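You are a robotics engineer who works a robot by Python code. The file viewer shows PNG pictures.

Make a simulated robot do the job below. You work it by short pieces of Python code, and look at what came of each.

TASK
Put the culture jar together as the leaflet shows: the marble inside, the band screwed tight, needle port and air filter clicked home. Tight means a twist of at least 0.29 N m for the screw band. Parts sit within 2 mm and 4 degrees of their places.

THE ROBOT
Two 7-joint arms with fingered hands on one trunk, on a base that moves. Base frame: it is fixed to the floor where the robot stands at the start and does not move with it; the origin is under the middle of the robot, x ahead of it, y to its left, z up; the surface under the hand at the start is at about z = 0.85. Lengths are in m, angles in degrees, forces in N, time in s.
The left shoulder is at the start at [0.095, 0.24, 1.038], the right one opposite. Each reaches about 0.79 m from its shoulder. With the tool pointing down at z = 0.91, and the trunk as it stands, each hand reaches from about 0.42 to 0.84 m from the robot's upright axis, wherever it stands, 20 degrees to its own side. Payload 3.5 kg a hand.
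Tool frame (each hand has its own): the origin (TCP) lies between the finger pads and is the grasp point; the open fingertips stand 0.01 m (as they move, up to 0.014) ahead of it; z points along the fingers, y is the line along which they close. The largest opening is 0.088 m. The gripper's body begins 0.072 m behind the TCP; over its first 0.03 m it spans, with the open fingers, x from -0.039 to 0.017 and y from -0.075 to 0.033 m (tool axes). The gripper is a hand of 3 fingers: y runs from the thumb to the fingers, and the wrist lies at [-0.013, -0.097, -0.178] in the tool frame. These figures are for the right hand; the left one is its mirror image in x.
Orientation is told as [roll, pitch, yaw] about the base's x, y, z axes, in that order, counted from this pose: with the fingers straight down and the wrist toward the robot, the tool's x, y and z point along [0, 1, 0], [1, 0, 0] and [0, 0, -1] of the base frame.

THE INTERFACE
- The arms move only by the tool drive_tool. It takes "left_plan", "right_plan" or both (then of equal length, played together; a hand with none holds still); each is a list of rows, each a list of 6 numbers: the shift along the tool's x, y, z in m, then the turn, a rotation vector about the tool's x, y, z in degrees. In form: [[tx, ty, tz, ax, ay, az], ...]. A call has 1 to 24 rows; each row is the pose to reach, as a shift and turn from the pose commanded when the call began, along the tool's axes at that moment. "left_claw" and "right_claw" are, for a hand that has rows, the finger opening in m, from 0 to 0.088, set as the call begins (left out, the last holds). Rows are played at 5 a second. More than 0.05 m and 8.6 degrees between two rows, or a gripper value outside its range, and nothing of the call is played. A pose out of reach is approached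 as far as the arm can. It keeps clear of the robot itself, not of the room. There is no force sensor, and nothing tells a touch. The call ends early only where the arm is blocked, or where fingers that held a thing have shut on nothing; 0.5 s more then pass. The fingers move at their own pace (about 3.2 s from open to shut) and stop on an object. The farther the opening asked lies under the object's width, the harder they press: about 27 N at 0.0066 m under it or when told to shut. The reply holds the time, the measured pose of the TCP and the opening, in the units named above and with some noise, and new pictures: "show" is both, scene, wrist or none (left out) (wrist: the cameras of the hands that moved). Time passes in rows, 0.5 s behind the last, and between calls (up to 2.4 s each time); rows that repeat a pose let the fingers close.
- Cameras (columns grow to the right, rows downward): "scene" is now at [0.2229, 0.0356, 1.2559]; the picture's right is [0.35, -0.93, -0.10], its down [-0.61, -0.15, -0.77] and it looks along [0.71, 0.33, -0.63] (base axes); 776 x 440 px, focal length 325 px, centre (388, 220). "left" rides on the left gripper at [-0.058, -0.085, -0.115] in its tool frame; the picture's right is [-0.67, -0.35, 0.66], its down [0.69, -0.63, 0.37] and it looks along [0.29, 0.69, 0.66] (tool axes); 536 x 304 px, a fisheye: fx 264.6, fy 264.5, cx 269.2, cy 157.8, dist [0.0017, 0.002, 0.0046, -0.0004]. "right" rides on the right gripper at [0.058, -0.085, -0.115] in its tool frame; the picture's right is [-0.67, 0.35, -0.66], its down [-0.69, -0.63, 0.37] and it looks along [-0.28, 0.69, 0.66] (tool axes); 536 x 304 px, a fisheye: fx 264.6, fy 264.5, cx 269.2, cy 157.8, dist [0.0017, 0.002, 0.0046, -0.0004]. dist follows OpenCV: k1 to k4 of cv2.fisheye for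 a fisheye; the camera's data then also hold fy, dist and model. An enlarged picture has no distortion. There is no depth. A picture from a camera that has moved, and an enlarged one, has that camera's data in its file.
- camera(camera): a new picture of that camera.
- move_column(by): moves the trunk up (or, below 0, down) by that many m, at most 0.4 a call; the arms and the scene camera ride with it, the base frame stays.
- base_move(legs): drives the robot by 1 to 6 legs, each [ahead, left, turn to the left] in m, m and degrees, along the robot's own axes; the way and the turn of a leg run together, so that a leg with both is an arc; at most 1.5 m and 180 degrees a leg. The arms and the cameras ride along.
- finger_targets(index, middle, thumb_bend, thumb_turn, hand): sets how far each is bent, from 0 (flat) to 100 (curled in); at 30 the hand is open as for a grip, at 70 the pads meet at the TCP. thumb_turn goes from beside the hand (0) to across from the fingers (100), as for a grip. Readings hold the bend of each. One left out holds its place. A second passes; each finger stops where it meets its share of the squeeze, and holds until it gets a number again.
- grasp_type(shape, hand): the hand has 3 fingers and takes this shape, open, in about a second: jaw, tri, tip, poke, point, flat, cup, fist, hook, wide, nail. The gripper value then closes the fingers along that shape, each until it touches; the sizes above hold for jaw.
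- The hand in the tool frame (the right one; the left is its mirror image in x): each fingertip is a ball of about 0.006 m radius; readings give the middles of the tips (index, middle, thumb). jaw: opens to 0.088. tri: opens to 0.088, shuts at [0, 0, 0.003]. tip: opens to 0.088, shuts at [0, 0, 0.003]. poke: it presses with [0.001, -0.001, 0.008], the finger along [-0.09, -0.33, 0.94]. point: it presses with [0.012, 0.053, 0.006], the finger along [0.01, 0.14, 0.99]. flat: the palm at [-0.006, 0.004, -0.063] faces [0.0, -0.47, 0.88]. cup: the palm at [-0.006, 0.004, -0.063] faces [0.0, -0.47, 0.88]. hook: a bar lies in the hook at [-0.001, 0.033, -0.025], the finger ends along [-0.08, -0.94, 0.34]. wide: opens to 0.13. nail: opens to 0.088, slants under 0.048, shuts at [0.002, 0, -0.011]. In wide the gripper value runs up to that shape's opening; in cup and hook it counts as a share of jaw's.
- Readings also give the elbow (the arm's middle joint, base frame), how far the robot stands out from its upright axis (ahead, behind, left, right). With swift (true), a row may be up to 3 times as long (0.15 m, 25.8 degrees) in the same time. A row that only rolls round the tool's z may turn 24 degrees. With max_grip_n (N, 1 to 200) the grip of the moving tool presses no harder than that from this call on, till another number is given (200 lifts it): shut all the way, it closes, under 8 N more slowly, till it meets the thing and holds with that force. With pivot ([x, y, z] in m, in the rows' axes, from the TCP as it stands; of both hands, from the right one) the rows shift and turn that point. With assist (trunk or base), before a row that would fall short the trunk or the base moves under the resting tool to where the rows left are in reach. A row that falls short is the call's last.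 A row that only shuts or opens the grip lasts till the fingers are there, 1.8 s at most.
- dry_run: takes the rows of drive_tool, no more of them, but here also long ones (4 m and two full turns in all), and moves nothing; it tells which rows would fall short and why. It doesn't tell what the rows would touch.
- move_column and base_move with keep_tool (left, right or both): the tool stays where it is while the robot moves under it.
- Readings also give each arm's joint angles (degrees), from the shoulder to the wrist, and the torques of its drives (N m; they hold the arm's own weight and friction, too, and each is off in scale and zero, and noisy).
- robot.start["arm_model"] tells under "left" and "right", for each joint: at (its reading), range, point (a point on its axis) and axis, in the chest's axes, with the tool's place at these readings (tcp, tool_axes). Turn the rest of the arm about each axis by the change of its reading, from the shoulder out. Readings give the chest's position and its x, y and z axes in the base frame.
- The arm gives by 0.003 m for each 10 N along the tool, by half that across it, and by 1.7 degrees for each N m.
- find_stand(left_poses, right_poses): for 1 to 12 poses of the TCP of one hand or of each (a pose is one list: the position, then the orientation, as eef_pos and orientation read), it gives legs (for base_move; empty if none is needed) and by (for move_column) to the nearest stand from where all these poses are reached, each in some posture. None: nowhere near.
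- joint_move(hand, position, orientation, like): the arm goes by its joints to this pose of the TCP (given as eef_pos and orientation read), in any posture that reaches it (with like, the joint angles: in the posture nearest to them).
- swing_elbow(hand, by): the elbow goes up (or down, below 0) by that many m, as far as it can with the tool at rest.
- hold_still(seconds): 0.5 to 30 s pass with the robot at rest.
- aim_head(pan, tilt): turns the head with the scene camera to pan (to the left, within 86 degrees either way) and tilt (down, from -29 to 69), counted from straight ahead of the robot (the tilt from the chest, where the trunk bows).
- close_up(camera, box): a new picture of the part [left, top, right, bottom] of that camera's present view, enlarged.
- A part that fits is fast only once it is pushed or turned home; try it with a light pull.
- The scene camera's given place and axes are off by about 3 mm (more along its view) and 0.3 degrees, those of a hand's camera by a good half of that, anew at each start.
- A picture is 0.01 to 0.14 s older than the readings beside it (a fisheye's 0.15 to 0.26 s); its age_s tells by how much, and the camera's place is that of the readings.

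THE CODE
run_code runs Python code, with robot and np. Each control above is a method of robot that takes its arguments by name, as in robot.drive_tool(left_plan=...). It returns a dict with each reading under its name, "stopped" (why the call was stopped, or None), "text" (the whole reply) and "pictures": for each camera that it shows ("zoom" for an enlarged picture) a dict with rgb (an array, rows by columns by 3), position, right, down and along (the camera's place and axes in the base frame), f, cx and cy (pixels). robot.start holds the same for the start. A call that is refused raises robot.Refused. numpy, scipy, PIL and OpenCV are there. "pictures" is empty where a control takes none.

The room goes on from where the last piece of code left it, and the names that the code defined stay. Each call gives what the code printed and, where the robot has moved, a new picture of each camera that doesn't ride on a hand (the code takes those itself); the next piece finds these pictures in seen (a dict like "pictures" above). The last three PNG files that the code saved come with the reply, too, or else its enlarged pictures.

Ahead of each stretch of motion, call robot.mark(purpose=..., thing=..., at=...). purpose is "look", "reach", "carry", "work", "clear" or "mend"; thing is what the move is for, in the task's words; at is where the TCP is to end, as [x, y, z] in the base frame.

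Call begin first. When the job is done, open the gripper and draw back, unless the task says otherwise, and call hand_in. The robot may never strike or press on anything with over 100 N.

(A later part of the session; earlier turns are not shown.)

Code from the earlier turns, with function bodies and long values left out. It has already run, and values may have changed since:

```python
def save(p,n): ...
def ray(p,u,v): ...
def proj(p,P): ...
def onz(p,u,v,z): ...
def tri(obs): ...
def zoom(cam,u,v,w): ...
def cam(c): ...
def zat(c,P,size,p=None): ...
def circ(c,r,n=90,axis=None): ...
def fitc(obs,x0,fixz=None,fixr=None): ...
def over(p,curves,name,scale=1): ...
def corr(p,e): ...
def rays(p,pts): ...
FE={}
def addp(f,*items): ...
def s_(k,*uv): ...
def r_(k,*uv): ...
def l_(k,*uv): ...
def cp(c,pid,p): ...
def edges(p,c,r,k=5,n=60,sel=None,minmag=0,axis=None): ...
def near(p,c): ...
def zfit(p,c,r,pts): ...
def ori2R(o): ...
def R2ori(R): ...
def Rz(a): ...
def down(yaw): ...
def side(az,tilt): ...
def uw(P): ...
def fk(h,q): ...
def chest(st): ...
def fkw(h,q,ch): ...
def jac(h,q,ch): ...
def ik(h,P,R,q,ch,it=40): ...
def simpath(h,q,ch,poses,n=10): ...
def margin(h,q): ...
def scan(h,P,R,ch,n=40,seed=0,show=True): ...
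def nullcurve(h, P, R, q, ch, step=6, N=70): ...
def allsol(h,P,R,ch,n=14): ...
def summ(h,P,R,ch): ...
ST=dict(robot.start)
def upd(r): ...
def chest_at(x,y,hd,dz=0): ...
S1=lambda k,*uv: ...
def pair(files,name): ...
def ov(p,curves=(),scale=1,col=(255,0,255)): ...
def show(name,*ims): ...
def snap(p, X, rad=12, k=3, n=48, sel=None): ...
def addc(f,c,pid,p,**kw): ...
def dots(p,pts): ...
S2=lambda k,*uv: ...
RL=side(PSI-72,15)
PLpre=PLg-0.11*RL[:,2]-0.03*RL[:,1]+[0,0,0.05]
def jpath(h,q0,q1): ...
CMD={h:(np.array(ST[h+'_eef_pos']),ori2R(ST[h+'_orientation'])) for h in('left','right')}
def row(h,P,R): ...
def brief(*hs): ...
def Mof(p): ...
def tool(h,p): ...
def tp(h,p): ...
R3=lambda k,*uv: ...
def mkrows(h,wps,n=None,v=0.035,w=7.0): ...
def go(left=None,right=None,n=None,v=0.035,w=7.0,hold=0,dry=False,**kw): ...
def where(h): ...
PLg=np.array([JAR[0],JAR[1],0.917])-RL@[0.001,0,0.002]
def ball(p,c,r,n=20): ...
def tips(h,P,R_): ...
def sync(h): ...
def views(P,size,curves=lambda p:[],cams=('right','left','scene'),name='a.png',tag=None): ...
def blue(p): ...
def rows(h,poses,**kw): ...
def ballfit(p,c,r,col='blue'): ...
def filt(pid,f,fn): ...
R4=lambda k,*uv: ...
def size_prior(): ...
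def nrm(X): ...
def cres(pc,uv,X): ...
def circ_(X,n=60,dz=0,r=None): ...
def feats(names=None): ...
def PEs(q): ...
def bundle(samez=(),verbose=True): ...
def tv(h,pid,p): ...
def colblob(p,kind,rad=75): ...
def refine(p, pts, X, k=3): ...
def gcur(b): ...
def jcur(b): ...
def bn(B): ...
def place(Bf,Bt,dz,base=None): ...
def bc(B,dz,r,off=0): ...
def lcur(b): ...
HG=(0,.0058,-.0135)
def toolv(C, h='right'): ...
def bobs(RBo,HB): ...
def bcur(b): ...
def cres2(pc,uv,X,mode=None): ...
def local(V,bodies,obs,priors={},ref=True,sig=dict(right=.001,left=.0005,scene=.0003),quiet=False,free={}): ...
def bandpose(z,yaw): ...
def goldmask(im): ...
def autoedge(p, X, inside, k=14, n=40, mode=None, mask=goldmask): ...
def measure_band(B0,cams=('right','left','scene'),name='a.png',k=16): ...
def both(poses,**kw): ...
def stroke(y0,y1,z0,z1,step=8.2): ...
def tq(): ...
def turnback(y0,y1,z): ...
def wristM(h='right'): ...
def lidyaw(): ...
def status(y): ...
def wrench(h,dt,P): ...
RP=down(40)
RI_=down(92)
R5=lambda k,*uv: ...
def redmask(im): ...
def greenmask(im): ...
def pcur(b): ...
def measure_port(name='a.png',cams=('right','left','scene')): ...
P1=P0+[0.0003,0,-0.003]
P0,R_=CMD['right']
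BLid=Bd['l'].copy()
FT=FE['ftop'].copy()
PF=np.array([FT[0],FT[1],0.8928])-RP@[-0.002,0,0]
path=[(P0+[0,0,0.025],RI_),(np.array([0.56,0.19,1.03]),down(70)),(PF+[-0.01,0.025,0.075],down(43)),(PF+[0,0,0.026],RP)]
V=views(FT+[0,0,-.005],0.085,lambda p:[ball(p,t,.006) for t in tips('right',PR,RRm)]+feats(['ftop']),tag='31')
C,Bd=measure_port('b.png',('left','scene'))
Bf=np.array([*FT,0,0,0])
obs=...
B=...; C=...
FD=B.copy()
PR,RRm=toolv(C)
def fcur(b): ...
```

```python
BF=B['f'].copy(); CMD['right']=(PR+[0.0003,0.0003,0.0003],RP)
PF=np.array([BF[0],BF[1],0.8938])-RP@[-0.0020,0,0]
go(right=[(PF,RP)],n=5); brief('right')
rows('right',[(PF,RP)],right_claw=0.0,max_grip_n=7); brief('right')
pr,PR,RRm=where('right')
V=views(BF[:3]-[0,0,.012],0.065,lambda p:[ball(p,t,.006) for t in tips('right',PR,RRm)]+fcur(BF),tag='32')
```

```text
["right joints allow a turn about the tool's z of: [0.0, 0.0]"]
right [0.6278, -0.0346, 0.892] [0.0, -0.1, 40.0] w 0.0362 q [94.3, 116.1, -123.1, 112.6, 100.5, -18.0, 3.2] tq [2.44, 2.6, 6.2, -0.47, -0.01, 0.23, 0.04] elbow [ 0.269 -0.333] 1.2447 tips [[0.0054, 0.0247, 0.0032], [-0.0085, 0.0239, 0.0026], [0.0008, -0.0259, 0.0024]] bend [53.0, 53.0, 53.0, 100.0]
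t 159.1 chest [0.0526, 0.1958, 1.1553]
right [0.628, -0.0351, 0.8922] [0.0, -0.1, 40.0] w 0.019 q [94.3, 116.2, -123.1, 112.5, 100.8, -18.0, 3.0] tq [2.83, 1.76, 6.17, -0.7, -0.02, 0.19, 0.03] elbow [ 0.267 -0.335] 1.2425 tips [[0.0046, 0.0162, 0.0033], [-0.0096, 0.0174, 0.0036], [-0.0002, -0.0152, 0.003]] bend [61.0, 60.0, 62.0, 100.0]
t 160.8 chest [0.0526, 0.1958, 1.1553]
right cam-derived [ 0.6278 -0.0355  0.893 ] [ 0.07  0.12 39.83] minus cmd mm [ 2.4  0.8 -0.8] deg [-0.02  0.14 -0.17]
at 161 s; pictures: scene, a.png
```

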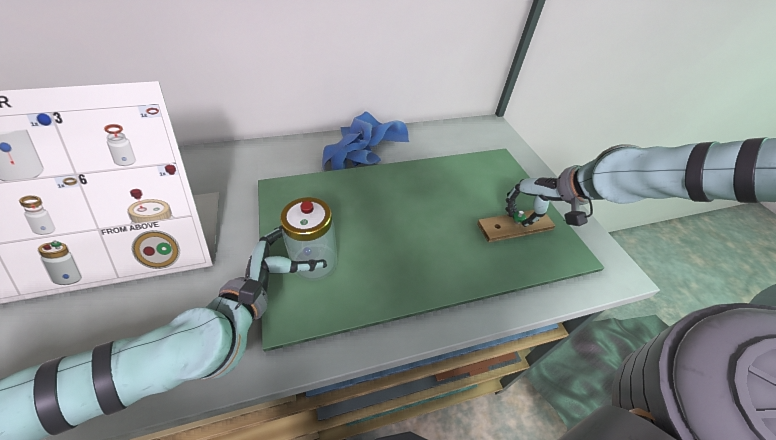

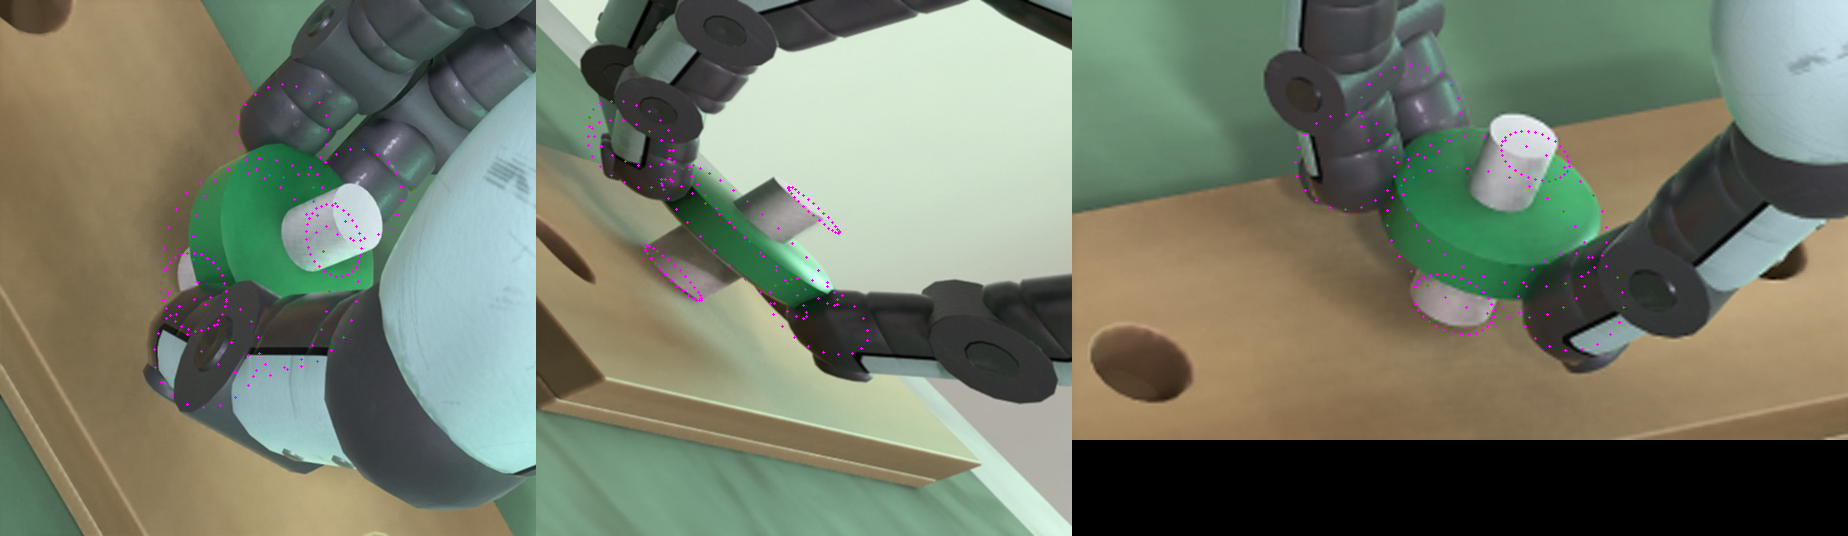

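```python
HGP=bc(BLid,*HG)[:3]; print(HGP)
b0=colblob(cam('right'),'green',35)
robot.mark(purpose='carry',thing='air filter',at=(HGP+[0,0,.018]).round(3).tolist())
rows('right',[(PF+[0,0,z],RP) for z in (.002,.006,.011,.017)]); b1=colblob(cam('right'),'green',35); print(b0,b1); brief('right')
views(BF[:3]+[0,0,.0],0.075,name='b.png')
if not ST['stopped'] and ST['right_width']>0.015 and np.linalg.norm(b0[1]-b1[1])<7:
    T=HGP+[0,0,0.034]-RI_@[-0.002,-0.001,0]
    go(right=[(PF+[-.002,0.006,0.065],RP),(np.array([0.56,0.15,1.04]),down(66)),(T+[0.004,-0.025,0.018],down(89)),(T,RI_)],hold=2); brief('right')
    pr,PR,RRm=where('right')
    V=views(HGP+[0.003,0,0.02],0.075,lambda p:[],tag='33')
```

```text
[0.48604772 0.34725188 0.99036848]
(220, array([249.6, 207.7])) (351, array([247.4, 205.4]))
right [0.6263, -0.036, 0.9108] [0.0, 0.0, 39.8] w 0.0189 q [95.3, 118.5, -120.5, 113.4, 103.4, -22.5, 2.8] tq [2.82, 1.34, 6.44, -0.68, 0.03, 0.18, 0.03] elbow [ 0.259 -0.334] 1.2463 tips [[0.0046, 0.0162, 0.0033], [-0.01, 0.0157, 0.0033], [-0.0002, -0.0152, 0.003]] bend [61.0, 60.0, 62.0, 100.0]
t 162.0 chest [0.0525, 0.1958, 1.1553]
["right joints allow a turn about the tool's z of: [150.0, -80.0]"]
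right [0.4841, 0.3517, 1.0236] [0.0, -0.1, 91.9] w 0.0174 q [108.0, 69.3, -94.5, 117.1, 110.7, -44.2, 19.7] tq [9.46, 3.33, 7.12, -1.31, -0.06, 0.17, 0.06] elbow [ 0.469 -0.191] 1.2696 tips [[0.0043, 0.0155, 0.0036], [-0.0089, 0.0164, 0.0042], [-0.0002, -0.0152, 0.003]] bend [62.0, 61.0, 63.0, 100.0]
t 166.6 chest [0.0533, 0.1984, 1.1546]
right cam-derived [0.4835 0.3496 1.0237] [7.000e-02 2.000e-02 9.194e+01] minus cmd mm [-0.6  1.4 -0.7] deg [-0.02  0.07 -0.06]
at 167 s; pictures: scene, b.png, a.png
```

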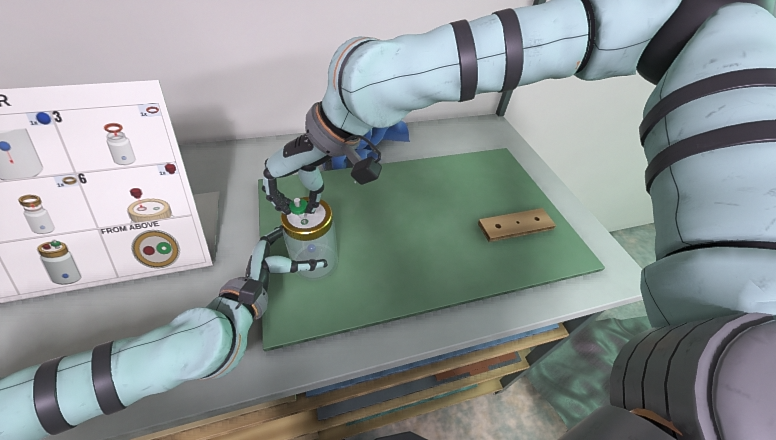

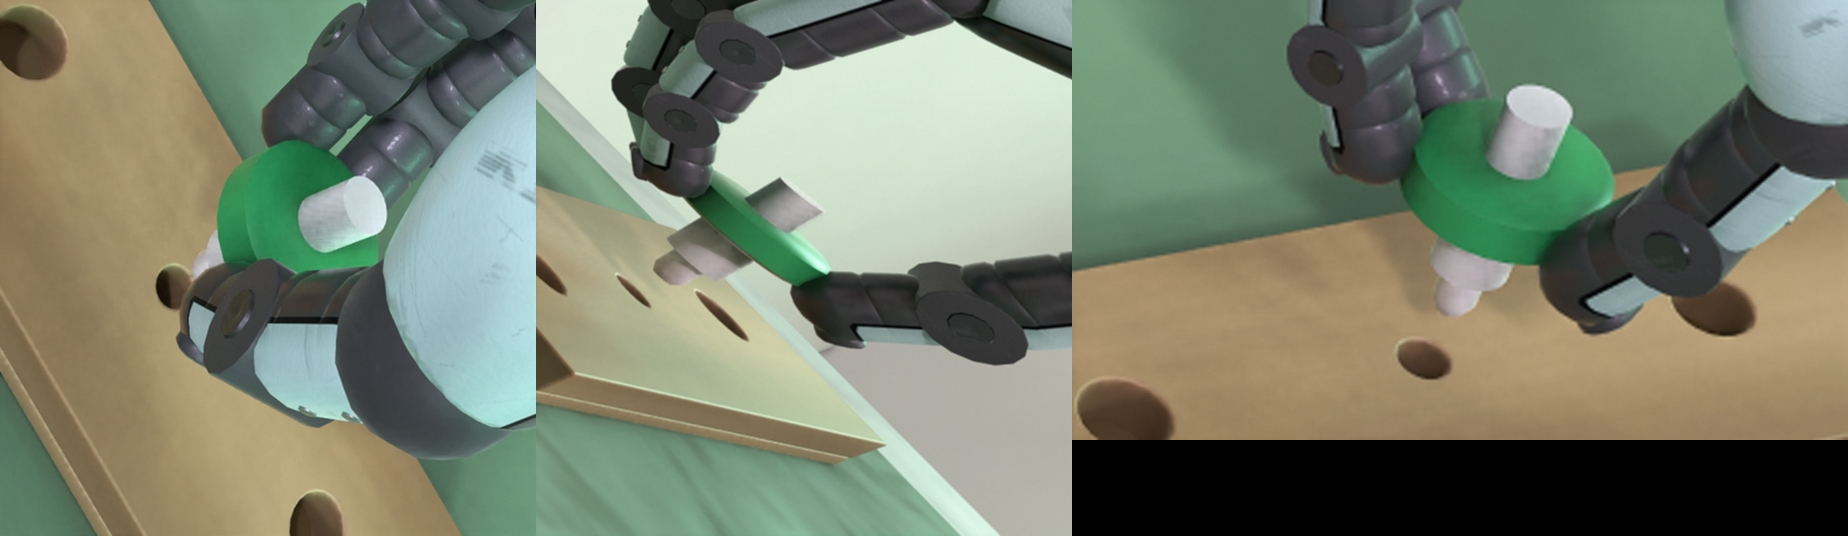

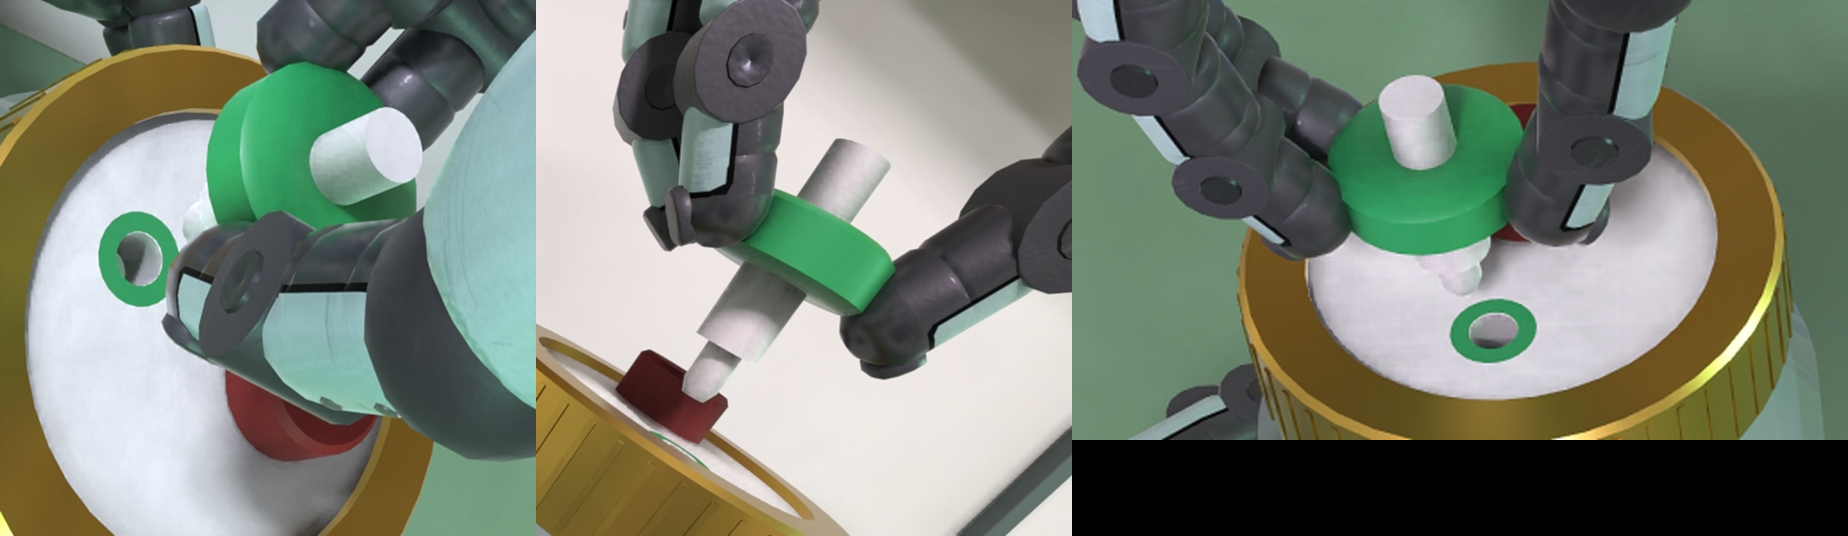

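```python
obs=[('right','f',(0,.0041),[(364,138),(388,107),(422,152),(399,183)]),
('right','f',(-.009,.0041),[(310,162),(318,190),(336,205)],'near'),
('scene','f',(0,.0041),[(307,97),(340,74),(371,96),(338,120)]),
('left','f',(0,.0041),[(298,145),(270,190),(351,171),(318,216)],'side'),('left','f',(0,.0041),[(315,141),(335,151),(348,159)],'near'),
('left','f',(0,.005),[(203,270),(167,324),(265,299),(226,354)],'side'),
('left','f',('Zb',.005),[(168,336),(190,348),(214,360)],'near'),
('left','f',(0,'Rp'),[(168,349),(150,374),(199,366),(183,390)],'side'),
('left','f',('Zt',.0015),[(152,395),(162,401)]),
('scene','f',('Zt',.0015),[(385,294),(393,295)],'near'),
('scene','f',(0,'Rp'),[(370,273),(409,271)],'side'),
('right','f',(-.0159,.0125),[(207,170),(210,130),(225,100),(213,210)],'near'),
('scene','f',(-.0159,.0125),[(290,240),(320,252),(360,255),(400,246),(428,228)],'near'),
('scene','f',(-.0101,.0125),[(275,112),(295,96),(400,86),(430,101),(449,128)],'far'),
('right','f',(-.0101,.0125),[(300,62),(345,76),(375,102)])]
for c in('right','scene'):
    a=autoedge(V[c],bc(BLid,*HG),True,10,mask=greenmask,n=24)
    if c=='right': a=a[a[:,0]<168]
    obs.append((c,'l',HG,a))
obs+=[('left','l',HG,[(120,434),(142,445),(163,460)],'far')]
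obs+=[('left','p',(0,.0093),[(85,380),(103,357),(170,434),(188,410)],'side'),('left','p',(0,.0093),[(100,405),(125,422),(150,437)],'near'),('right','p',(0,.0093),[(227,392),(236,422)],'near')]
C,B=local(V,dict(f=[*(HGP+[0,.004,.044]),0,0,0],l=BLid,p=Bd['p']),obs,priors=dict(l=[.001,.001,.0005,.003,.003,.02],p=[.0005,.0005,.0005,.01,.01,1]),free=dict(Zb=-.028,Zt=-.036,Rp=.0027))
PR,RRm=toolv(C); print(PR,PR-CMD['right'][0]); print('hole',bc(B['l'],*HG)[:3],'tip',bc(B['f'],B['Zt'],.004)[:3])
FD.update(Zb=B['Zb'],Zt=B['Zt'])
show('a.png',*[ov(C[c],fcur(B['f'])+[circ_(bc(B['f'],B['Zt'],.0015),12),circ_(bc(B['l'],*HG),30),circ_(bc(B['l'],0,.0033,-.0135),20)]) for c in C])
```

```text
right f (0, 0.0041) None 4 rms px 0.8 mean 0.3
   right f (-0.009, 0.0041) near 3 rms px 1.1 mean -1.0
   scene f (0, 0.0041) None 4 rms px 0.3 mean -0.2
   left f (0, 0.0041) side 4 rms px 2.9 mean -2.2
   left f (0, 0.0041) near 3 rms px 0.6 mean 0.2
   left f (0, 0.005) side 4 rms px 1.2 mean -1.2
   left f ('Zb', 0.005) near 3 rms px 0.9 mean -0.1
   left f (0, 'Rp') side 4 rms px 0.5 mean 0.3
   left f ('Zt', 0.0015) None 2 rms px 0.4 mean 0.3
   scene f ('Zt', 0.0015) near 2 rms px 0.7 mean 0.6
   scene f (0, 'Rp') side 2 rms px 1.9 mean -1.1
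   right f (-0.0159, 0.0125) near 4 rms px 1.3 mean 0.5
   scene f (-0.0159, 0.0125) near 5 rms px 0.6 mean 0.5
   scene f (-0.0101, 0.0125) far 5 rms px 4.1 mean 2.4
   right f (-0.0101, 0.0125) None 3 rms px 2.1 mean -1.4
   right l (0, 0.0058, -0.0135) None 18 rms px 0.5 mean -0.3
   scene l (0, 0.0058, -0.0135) None 22 rms px 0.5 mean -0.4
   left l (0, 0.0058, -0.0135) far 3 rms px 0.3 mean -0.2
   left p (0, 0.0093) side 4 rms px 0.6 mean 0.1
   left p (0, 0.0093) near 3 rms px 0.1 mean -0.1
   right p (0, 0.0093) near 2 rms px 0.3 mean 0.1
right cam shift mm [ 0.1 -0.3 -0.2]
left cam shift mm [-0.4  0.4  0. ]
scene cam shift mm [ 0.1 -0.1  0. ]
f [0.4867 0.3518 1.034 ] tilt,yaw deg [-0.38  2.9  -0.  ]
l [0.4995 0.347  0.9903] tilt,yaw deg [-0.75  0.27  1.09]
p [0.5112 0.3476 0.9905] tilt,yaw deg [ 0.76 -0.15 -0.  ]
{'Zb': -0.028, 'Zt': -0.0364, 'Rp': 0.0026}
[0.48360783 0.3492586  1.02348869] [-0.00040621  0.00107713 -0.00087979]
hole [0.48597266 0.34676669 0.99015444] tip [0.48695572 0.34992535 0.99767435]
at 167 s; pictures: a.png
```

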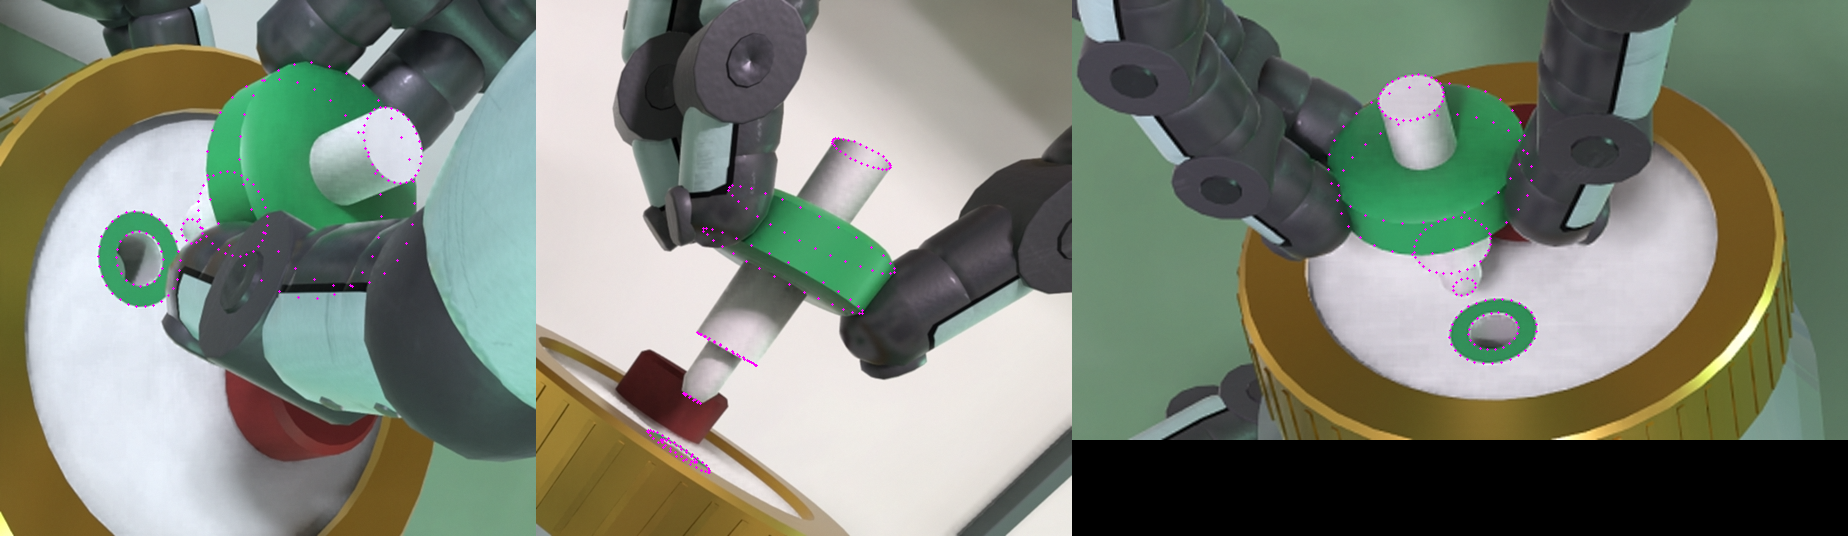

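```python
CMD['right']=(PR.copy(),RI_); BLid=B['l'].copy(); BPort=B['p'].copy(); BF=B['f'].copy()
Bt=np.r_[bc(BF,FD['Zt'],.004)[:3],BF[3:5],0]; BHg=np.r_[bc(BLid,*HG)[:3],-0.004,0,0]
base=CMD['right']
rows('right',[place(Bt,BHg,dz,base) for dz in (0.005,0.0025,0.0015,0.0015)]); brief('right'); where('right')
Bq=np.r_[BHg[:3]+[0,0,0.0015-FD['Zt']],0,0,0]
V=views(HGP+[0.002,0,0.012],0.06,lambda p:fcur(Bq)+[circ_(bc(Bq,FD['Zt'],.0015),12),circ_(bc(BLid,*HG),30)],tag='34')
```

```text
right [0.4844, 0.3455, 1.0165] [0.1, -2.9, 92.0] w 0.0178 q [105.7, 71.5, -94.1, 119.3, 107.1, -40.3, 19.1] tq [9.17, 3.27, 6.94, -1.26, 0.01, 0.16, 0.03] elbow [ 0.464 -0.201] 1.2623 tips [[0.0051, 0.0162, 0.0034], [-0.0092, 0.0161, 0.0038], [0.0009, -0.0154, 0.0024]] bend [61.0, 60.0, 63.0, 100.0]
t 167.5 chest [0.0532, 0.1985, 1.1545]
right cam-derived [0.4837 0.3443 1.0164] [ 0.19 -2.72 91.92] minus cmd mm [ 1.  -0.5 -1. ] deg [-0.18  0.13 -0.08]
at 168 s; pictures: scene, a.png
```

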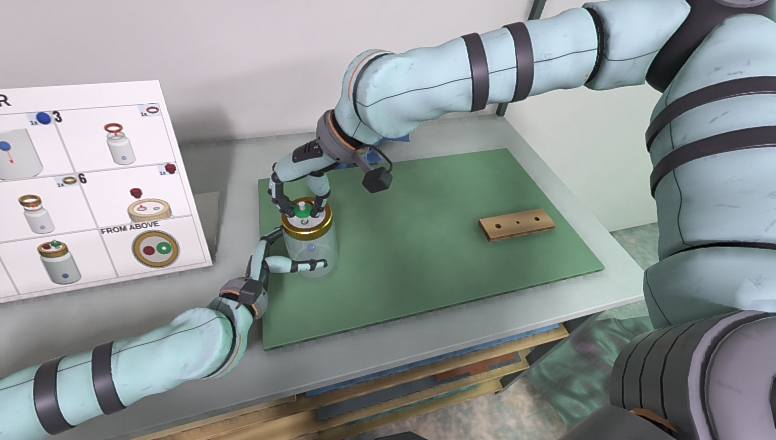

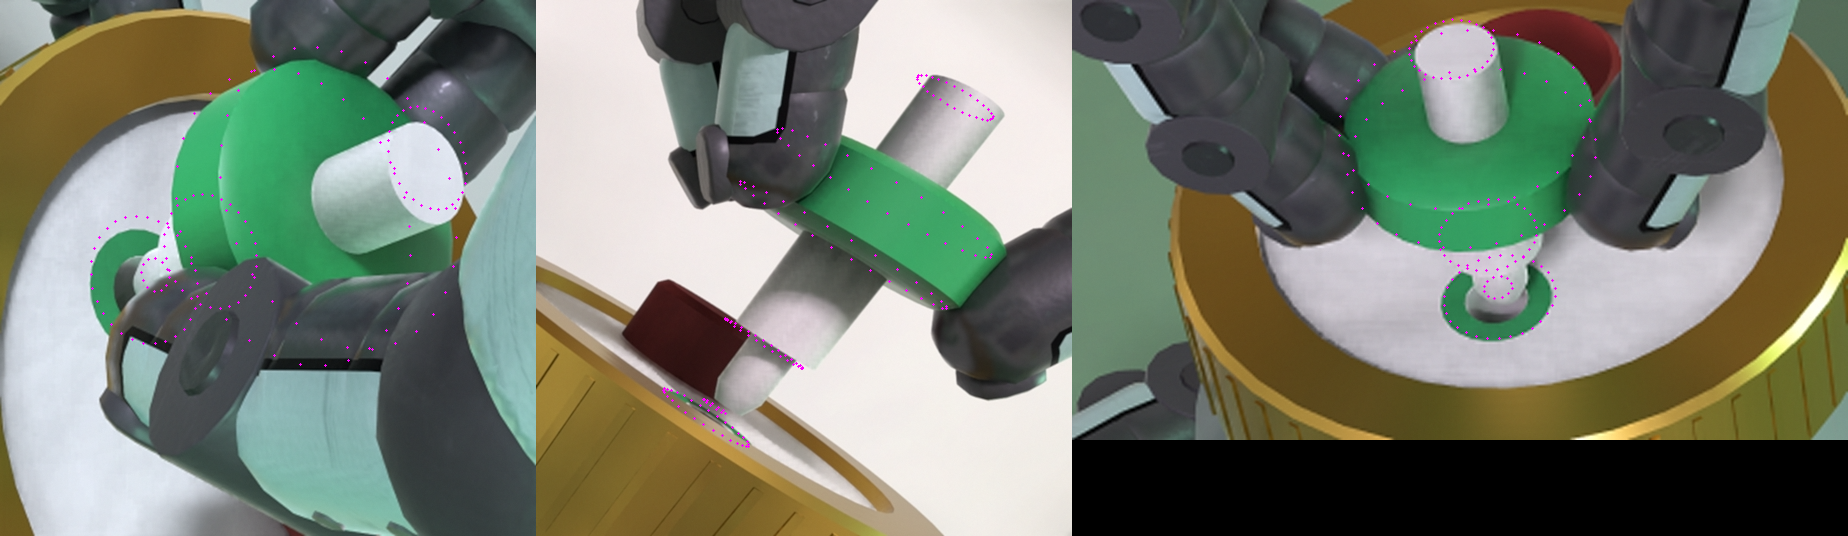

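```python
obs=[('right','f',(0,.0041),[(389,160),(418,122),(464,180),(434,224)]),
('right','f',(-.009,.0041),[(312,192),(323,232),(350,253)],'near'),
('scene','f',(0,.0041),[(343,53),(387,23),(425,50),(382,81)]),
('left','f',(0,.0040),[(388,84),(346,142),(464,121),(416,182)],'side'),('left','f',(0,.0041),[(412,78),(440,92),(460,106)],'near'),
('left','f',(0,.005),[(262,240),(210,309),(346,287),(285,360)],'side'),
('left','f',(-.028,.005),[(212,329),(240,346),(265,361)],'near'),
('left','f',(0,.0026),[(207,343),(186,371),(249,366),(228,394)],'side'),
('scene','f',(-.0364,.0015),[(422,303),(432,303)],'near'),
('scene','f',(0,.0026),[(401,272),(455,270)],'side'),
('right','f',(-.0159,.0125),[(172,200),(176,150),(198,112),(178,250)],'near'),
('scene','f',(-.0159,.0125),[(305,225),(345,245),(395,252),(450,241),(490,215)],'near'),
('left','p',(0,.0093),[(92,323),(117,290)],'side'),('left','p',(0,.0093),[(105,351),(135,373),(165,391)],'near')]
for c,k in(('right',18),('scene',10)):
    a=autoedge(V[c],bc(BLid,*HG),True,k,mask=greenmask,n=24)
    if c=='right': a=np.array([(90,280),(97,248),(115,233),(135,229),(97,313)])
    else: a=a[a[:,1]>275]
    obs.append((c,'l',HG,a))
obs+=[('left','l',HG,[(140,391),(170,408),(198,430)],'far')]
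C,B=local(V,dict(f=Bq,l=BLid,p=BPort),obs,priors=dict(l=[.0005,.0005,.0005,.003,.003,.01],p=[.0003,.0003,.0003,.003,.003,1]),sig=dict(right=.001,left=.0008,scene=.0003))
PR,RRm=toolv(C); print(PR,PR-CMD['right'][0]); print('tip - hole mm',(bc(B['f'],FD['Zt'],.004)[:3]-bc(B['l'],*HG)[:3])*1000)
```

```text
right f (0, 0.0041) None 4 rms px 2.0 mean -1.7
   right f (-0.009, 0.0041) near 3 rms px 0.7 mean -0.7
   scene f (0, 0.0041) None 4 rms px 0.7 mean -0.6
   left f (0, 0.004) side 4 rms px 0.5 mean -0.2
   left f (0, 0.0041) near 3 rms px 0.2 mean -0.2
   left f (0, 0.005) side 4 rms px 1.4 mean -0.6
   left f (-0.028, 0.005) near 3 rms px 0.5 mean 0.4
   left f (0, 0.0026) side 4 rms px 1.5 mean 0.0
   scene f (-0.0364, 0.0015) near 2 rms px 0.6 mean 0.1
   scene f (0, 0.0026) side 2 rms px 2.5 mean 1.3
   right f (-0.0159, 0.0125) near 4 rms px 1.7 mean 0.6
   scene f (-0.0159, 0.0125) near 5 rms px 1.4 mean -0.3
   left p (0, 0.0093) side 2 rms px 0.7 mean -0.1
   left p (0, 0.0093) near 3 rms px 0.1 mean 0.1
   right l (0, 0.0058, -0.0135) None 5 rms px 1.6 mean -0.2
   scene l (0, 0.0058, -0.0135) None 16 rms px 0.6 mean -0.3
   left l (0, 0.0058, -0.0135) far 3 rms px 0.7 mean 0.4
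right cam shift mm [-0.4  1.  -0.2]
left cam shift mm [-0.2  0.1  0.2]
scene cam shift mm [ 0.1 -0.   0.1]
f [0.4856 0.346  1.0287] tilt,yaw deg [0.62 0.2  0.  ]
l [0.4995 0.3471 0.9904] tilt,yaw deg [-0.78  0.32  1.06]
p [0.5112 0.3474 0.9904] tilt,yaw deg [ 0.75 -0.16 -0.  ]
[0.48325705 0.34534347 1.01622744] [ 0.00056883  0.00054591 -0.00118368]
tip - hole mm [-0.84110583 -1.02119877  2.08444425]
at 168 s; pictures: none, as the robot has not moved
```

```python
P0,R_=CMD['right']; P1=P0+[0.0006,0.0009,0]
robot.mark(purpose='carry',thing='air filter',at=(P1-[0,0,.0105]).round(3).tolist())
rows('right',[(P1-[0,0,z],R_) for z in (0.0008,0.003,0.0055,0.008,0.0095,0.0095)]); brief('right'); where('right')
Bq=np.r_[BHg[:3]+[0,0,0.028],0,0,0]
V=views(HGP+[0.002,0,0.010],0.06,lambda p:fcur(Bq)+[circ_(bc(BLid,*HG),30)],tag='35')
```

```text
right [0.4845, 0.3461, 1.0074] [0.1, -2.9, 92.0] w 0.0187 q [104.6, 70.9, -94.4, 119.0, 105.3, -39.4, 19.3] tq [8.78, 3.19, 6.19, -1.52, -0.22, -0.03, 0.0] elbow [ 0.469 -0.198] 1.2592 tips [[0.0044, 0.0146, 0.004], [-0.0086, 0.0165, 0.0018], [0.0003, -0.0163, 0.0034]] bend [62.0, 61.0, 62.0, 100.0]
t 169.2 chest [0.053, 0.1984, 1.1546]
right cam-derived [0.4848 0.3451 1.0073] [ 0.19 -2.72 91.95] minus cmd mm [ 1.5 -0.6 -0.6] deg [-0.18  0.13 -0.05]
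at 169 s; pictures: scene, a.png
```

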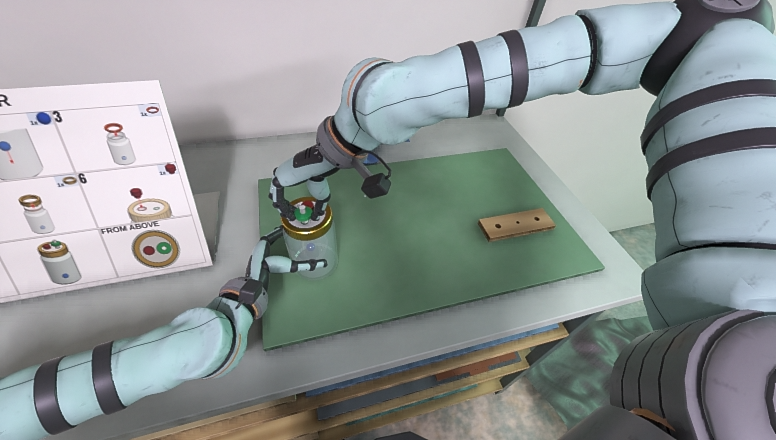

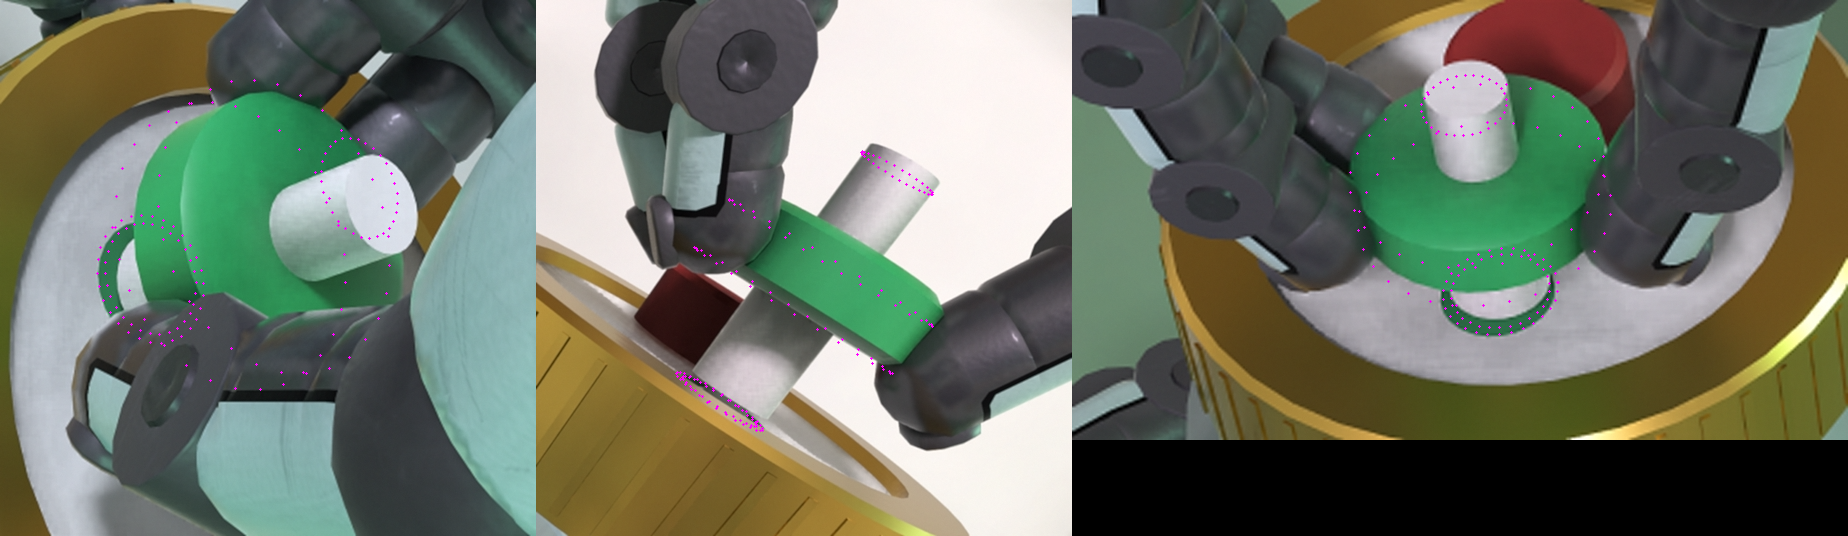

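```python
P2,R_=CMD['right']
robot.mark(purpose='work',thing='air filter',at=(P2-[0,0,.0012]).round(3).tolist())
rows('right',[(P2-[0,0,z],R_) for z in (0.0015,0.0032,0.0045)],right_claw=0.0,max_grip_n=18); brief('right'); pr,PR,RRm=where('right')
V=views(HGP+[0.002,0,0.010],0.06,lambda p:fcur(Bq)+[circ_(bc(BLid,*HG),30)],tag='36')
```

```text
right [0.4828, 0.3449, 1.0067] [0.2, -3.0, 92.0] w 0.0165 q [104.3, 71.0, -94.5, 119.3, 104.6, -39.1, 19.6] tq [6.66, 3.87, 3.88, -1.99, -0.33, -0.6, -0.1] elbow [ 0.466 -0.198] 1.2567 tips [[0.0052, 0.0144, 0.0029], [-0.0086, 0.0165, 0.0018], [0.0001, -0.0144, 0.0026]] bend [63.0, 61.0, 64.0, 100.0]
t 170.1 chest [0.0516, 0.1976, 1.1551]
right cam-derived [0.4833 0.3447 1.0064] [ 0.1  -2.79 92.01] minus cmd mm [ 0. -1.  3.] deg [-0.1   0.05  0.  ]
at 170 s; pictures: scene, a.png
```

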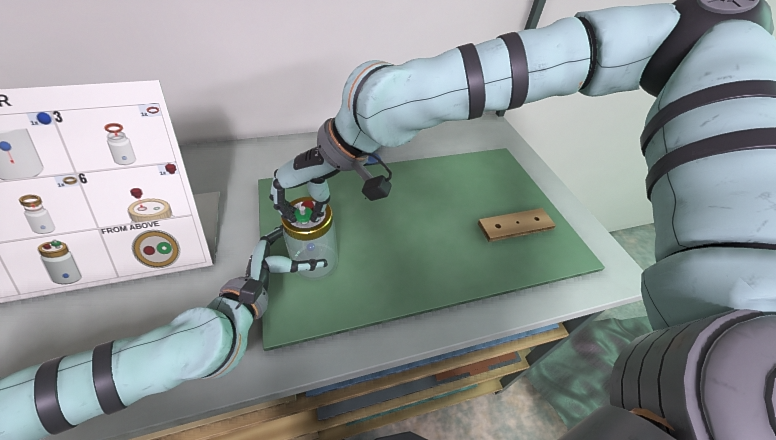

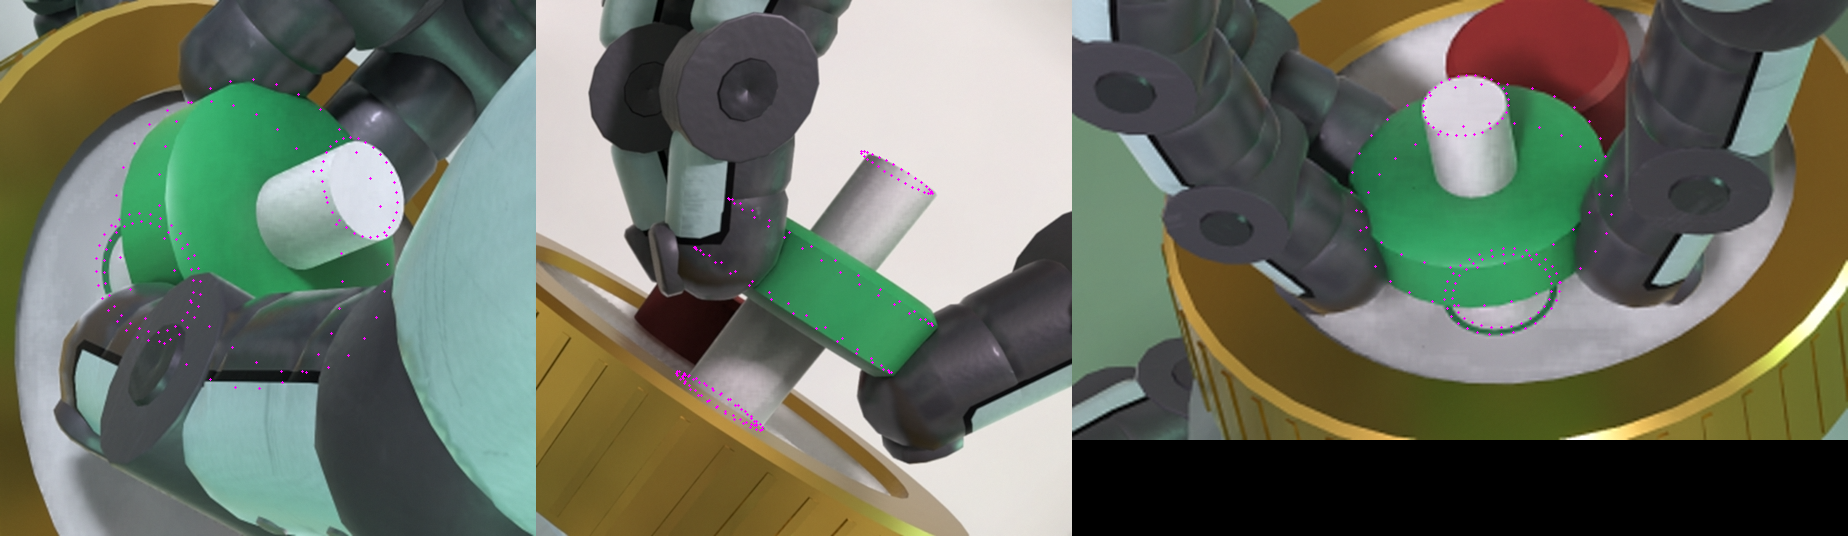

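```python
P3,R_=CMD['right']
rows('right',[(P3+[0,0,z],R_) for z in (0.0025,0.0045,0.0045)]); brief('right','left'); pr,PR,RRm=where('right')
V=views(HGP+[0.002,0,0.010],0.06,lambda p:fcur(Bq)+[circ_(bc(BLid,*HG),30)],tag='37')
```

```text
right [0.4851, 0.3453, 1.0069] [0.1, -2.7, 92.0] w 0.0165 q [104.4, 71.0, -94.4, 119.2, 105.2, -39.5, 19.3] tq [9.02, 3.78, 6.94, -2.16, -0.37, -0.01, -0.01] elbow [ 0.466 -0.198] 1.2567 tips [[0.0052, 0.0144, 0.0029], [-0.0086, 0.0165, 0.0018], [0.0001, -0.0144, 0.0026]] bend [63.0, 61.0, 64.0, 100.0]
left [0.4991, 0.3507, 0.9183] [-75.0, 0.1, 37.0] w 0.0764 q [64.5, 36.1, -83.1, 107.7, 141.5, 47.5, -16.7] tq [10.99, 4.01, 4.22, 2.64, -0.13, -0.13, -0.15] elbow [0.345 0.569] 1.0286 tips [[-0.0045, 0.0431, 0.0048], [0.009, 0.0434, 0.004], [0.0002, -0.0427, 0.0031]] bend [36.0, 36.0, 35.0, 98.0]
t 170.8 chest [0.0537, 0.1979, 1.1544]
right cam-derived [0.4844 0.3462 1.0068] [ 0.17 -2.7  91.9 ] minus cmd mm [ 1.1  0.5 -1.1] deg [-0.2   0.11 -0.1 ]
at 171 s; pictures: scene, a.png
```

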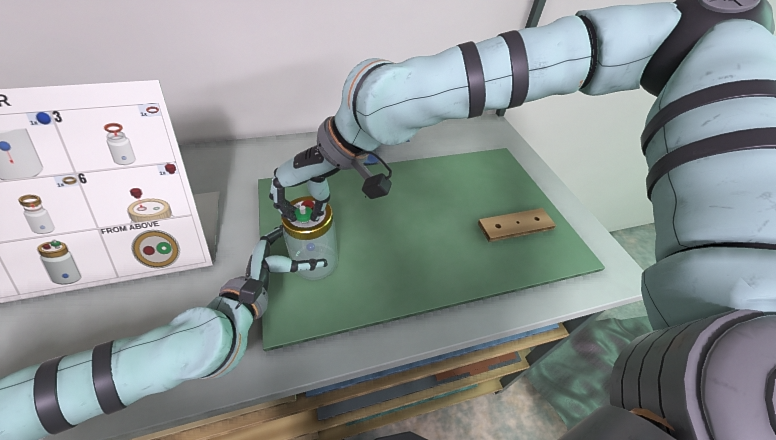

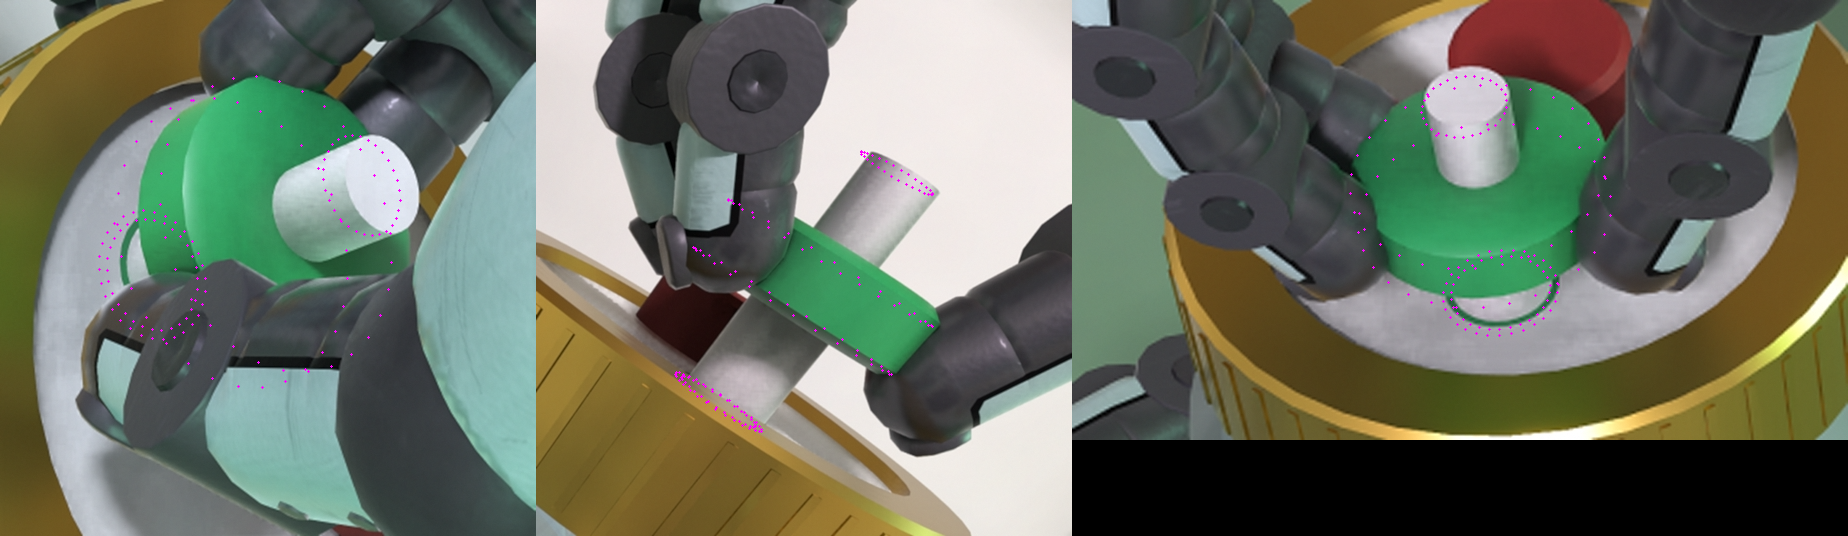

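```python
rows('right',[(P3+[0,0,0.0062],R_)]*2); brief('right','left'); pr,PR,RRm=where('right')
V=views(HGP+[0.002,0,0.010],0.06,lambda p:fcur(Bq)+[circ_(bc(BLid,*HG),30)],tag='38')
```

```text
right [0.4843, 0.3457, 1.0077] [0.1, -2.7, 92.0] w 0.0162 q [104.6, 71.1, -94.3, 119.3, 105.3, -39.6, 19.5] tq [10.21, 4.36, 8.83, -2.19, -0.17, 0.38, 0.03] elbow [ 0.464 -0.201] 1.2596 tips [[0.0052, 0.0144, 0.0029], [-0.0086, 0.0165, 0.0018], [0.0001, -0.0144, 0.0026]] bend [63.0, 61.0, 64.0, 100.0]
left [0.4991, 0.3508, 0.9184] [-75.0, 0.1, 37.0] w 0.0764 q [64.5, 36.2, -83.1, 107.9, 141.6, 47.5, -16.7] tq [10.78, 3.73, 4.15, 2.09, -0.05, -0.03, -0.19] elbow [0.342 0.569] 1.0279 tips [[-0.0045, 0.0431, 0.0048], [0.009, 0.0434, 0.004], [0.0002, -0.0427, 0.0031]] bend [36.0, 36.0, 35.0, 98.0]
t 171.5 chest [0.0542, 0.198, 1.1544]
right cam-derived [0.4847 0.3447 1.0064] [ 0.17 -2.61 91.93] minus cmd mm [ 1.4 -0.9 -3.2] deg [-0.29  0.11 -0.08]
at 171 s; pictures: scene, a.png
```

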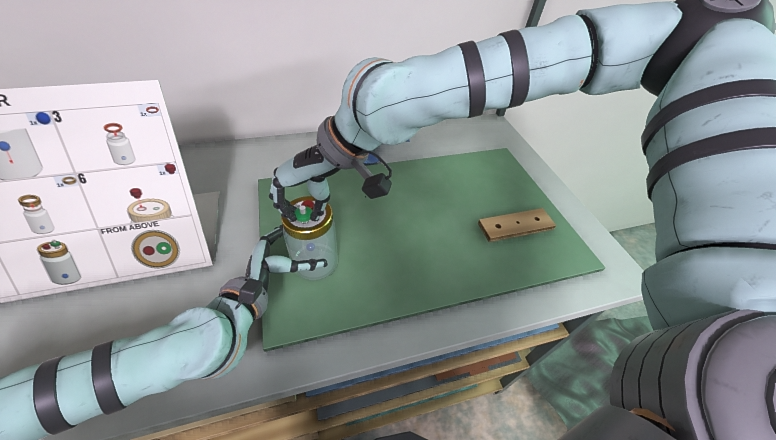

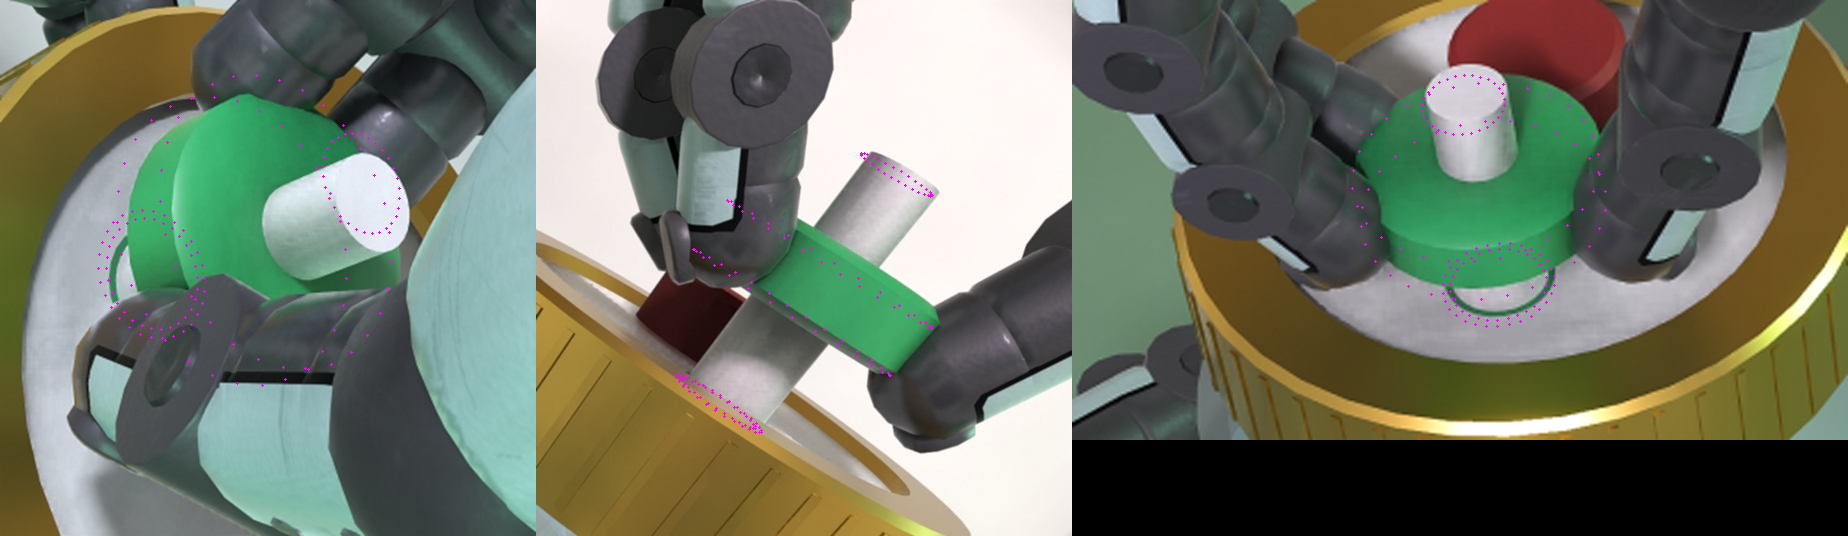

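```python
P4=P3+[-0.0005,0,0.003]
PRend=np.array([0.50,0.20,1.10]); 
robot.mark(purpose='clear',thing='air filter',at=PRend.round(3).tolist())
rows('right',[(P4,R_)],right_claw=0.042)
r=upd(robot.drive_tool(left_plan=[[0]*6],left_claw=0.115)); brief('left','right')
if ST['left_width']>0.10 and ST['right_width']>0.035:
    robot.mark(purpose='clear',thing='culture jar',at=PLpre.round(3).tolist())
    go(left=[(PLg-0.05*RL[:,2]+[0,0,0.005],RL),(PLpre,RL)],right=[(P4+[0,0,0.045],R_),(PRend,down(75))],n=12); brief('left','right')
    upd(robot.hold_still(seconds=0.5))
    V=views(np.array([.4995,.347,.94]),0.20,name='a.png')
    V=views(np.array([.498,.347,.998]),0.09,name='b.png',tag='40')
```

```text
left [0.4987, 0.3509, 0.9179] [-75.0, 0.1, 37.0] w 0.1157 q [64.4, 36.2, -83.1, 107.8, 141.5, 47.5, -16.7] tq [11.83, 2.92, 5.51, 2.92, -0.46, -0.02, -0.09] elbow [0.342 0.569] 1.0279 tips [[-0.0045, 0.0621, -0.0074], [0.009, 0.0645, -0.0045], [0.0005, -0.0633, -0.007]] bend [20.0, 21.0, 0.0, 100.0]
right [0.4855, 0.3448, 1.005] [0.1, -2.8, 92.0] w 0.0399 q [104.3, 71.0, -94.4, 119.4, 104.5, -39.3, 19.9] tq [9.19, 3.08, 7.01, -0.89, -0.03, 0.18, 0.05] elbow [ 0.466 -0.199] 1.2566 tips [[0.0048, 0.0273, 0.0039], [-0.0098, 0.0266, 0.0041], [-0.0002, -0.0284, 0.0028]] bend [51.0, 50.0, 52.0, 100.0]
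t 174.2 chest [0.0539, 0.198, 1.1544]
["left joints allow a turn about the tool's z of: [320.0, -20.0]", "right joints allow a turn about the tool's z of: [130.0, -50.0]"]
left [0.4122, 0.4175, 0.9942] [-75.0, 0.1, 37.0] w 0.1152 q [66.7, 61.2, -81.7, 132.7, 147.0, 48.1, -16.6] tq [9.79, 4.81, 5.32, 1.75, -0.51, -0.08, -0.05] elbow [0.282 0.662] 1.1021 tips [[-0.0045, 0.0621, -0.0074], [0.009, 0.0645, -0.0045], [0.0, -0.064, -0.0054]] bend [20.0, 21.0, 0.0, 100.0]
right [0.501, 0.2006, 1.0987] [-0.1, -0.2, 74.9] w 0.0399 q [114.9, 102.5, -91.3, 132.0, 123.5, -59.7, 25.0] tq [4.58, -0.95, 6.26, -2.48, -0.06, 0.12, 0.08] elbow [ 0.337 -0.305] 1.2758 tips [[0.0048, 0.0273, 0.0039], [-0.0098, 0.0266, 0.0041], [-0.0002, -0.0284, 0.0028]] bend [51.0, 50.0, 52.0, 100.0]
t 177.1 chest [0.0526, 0.1975, 1.1554]
at 178 s; pictures: scene, a.png, b.png
```

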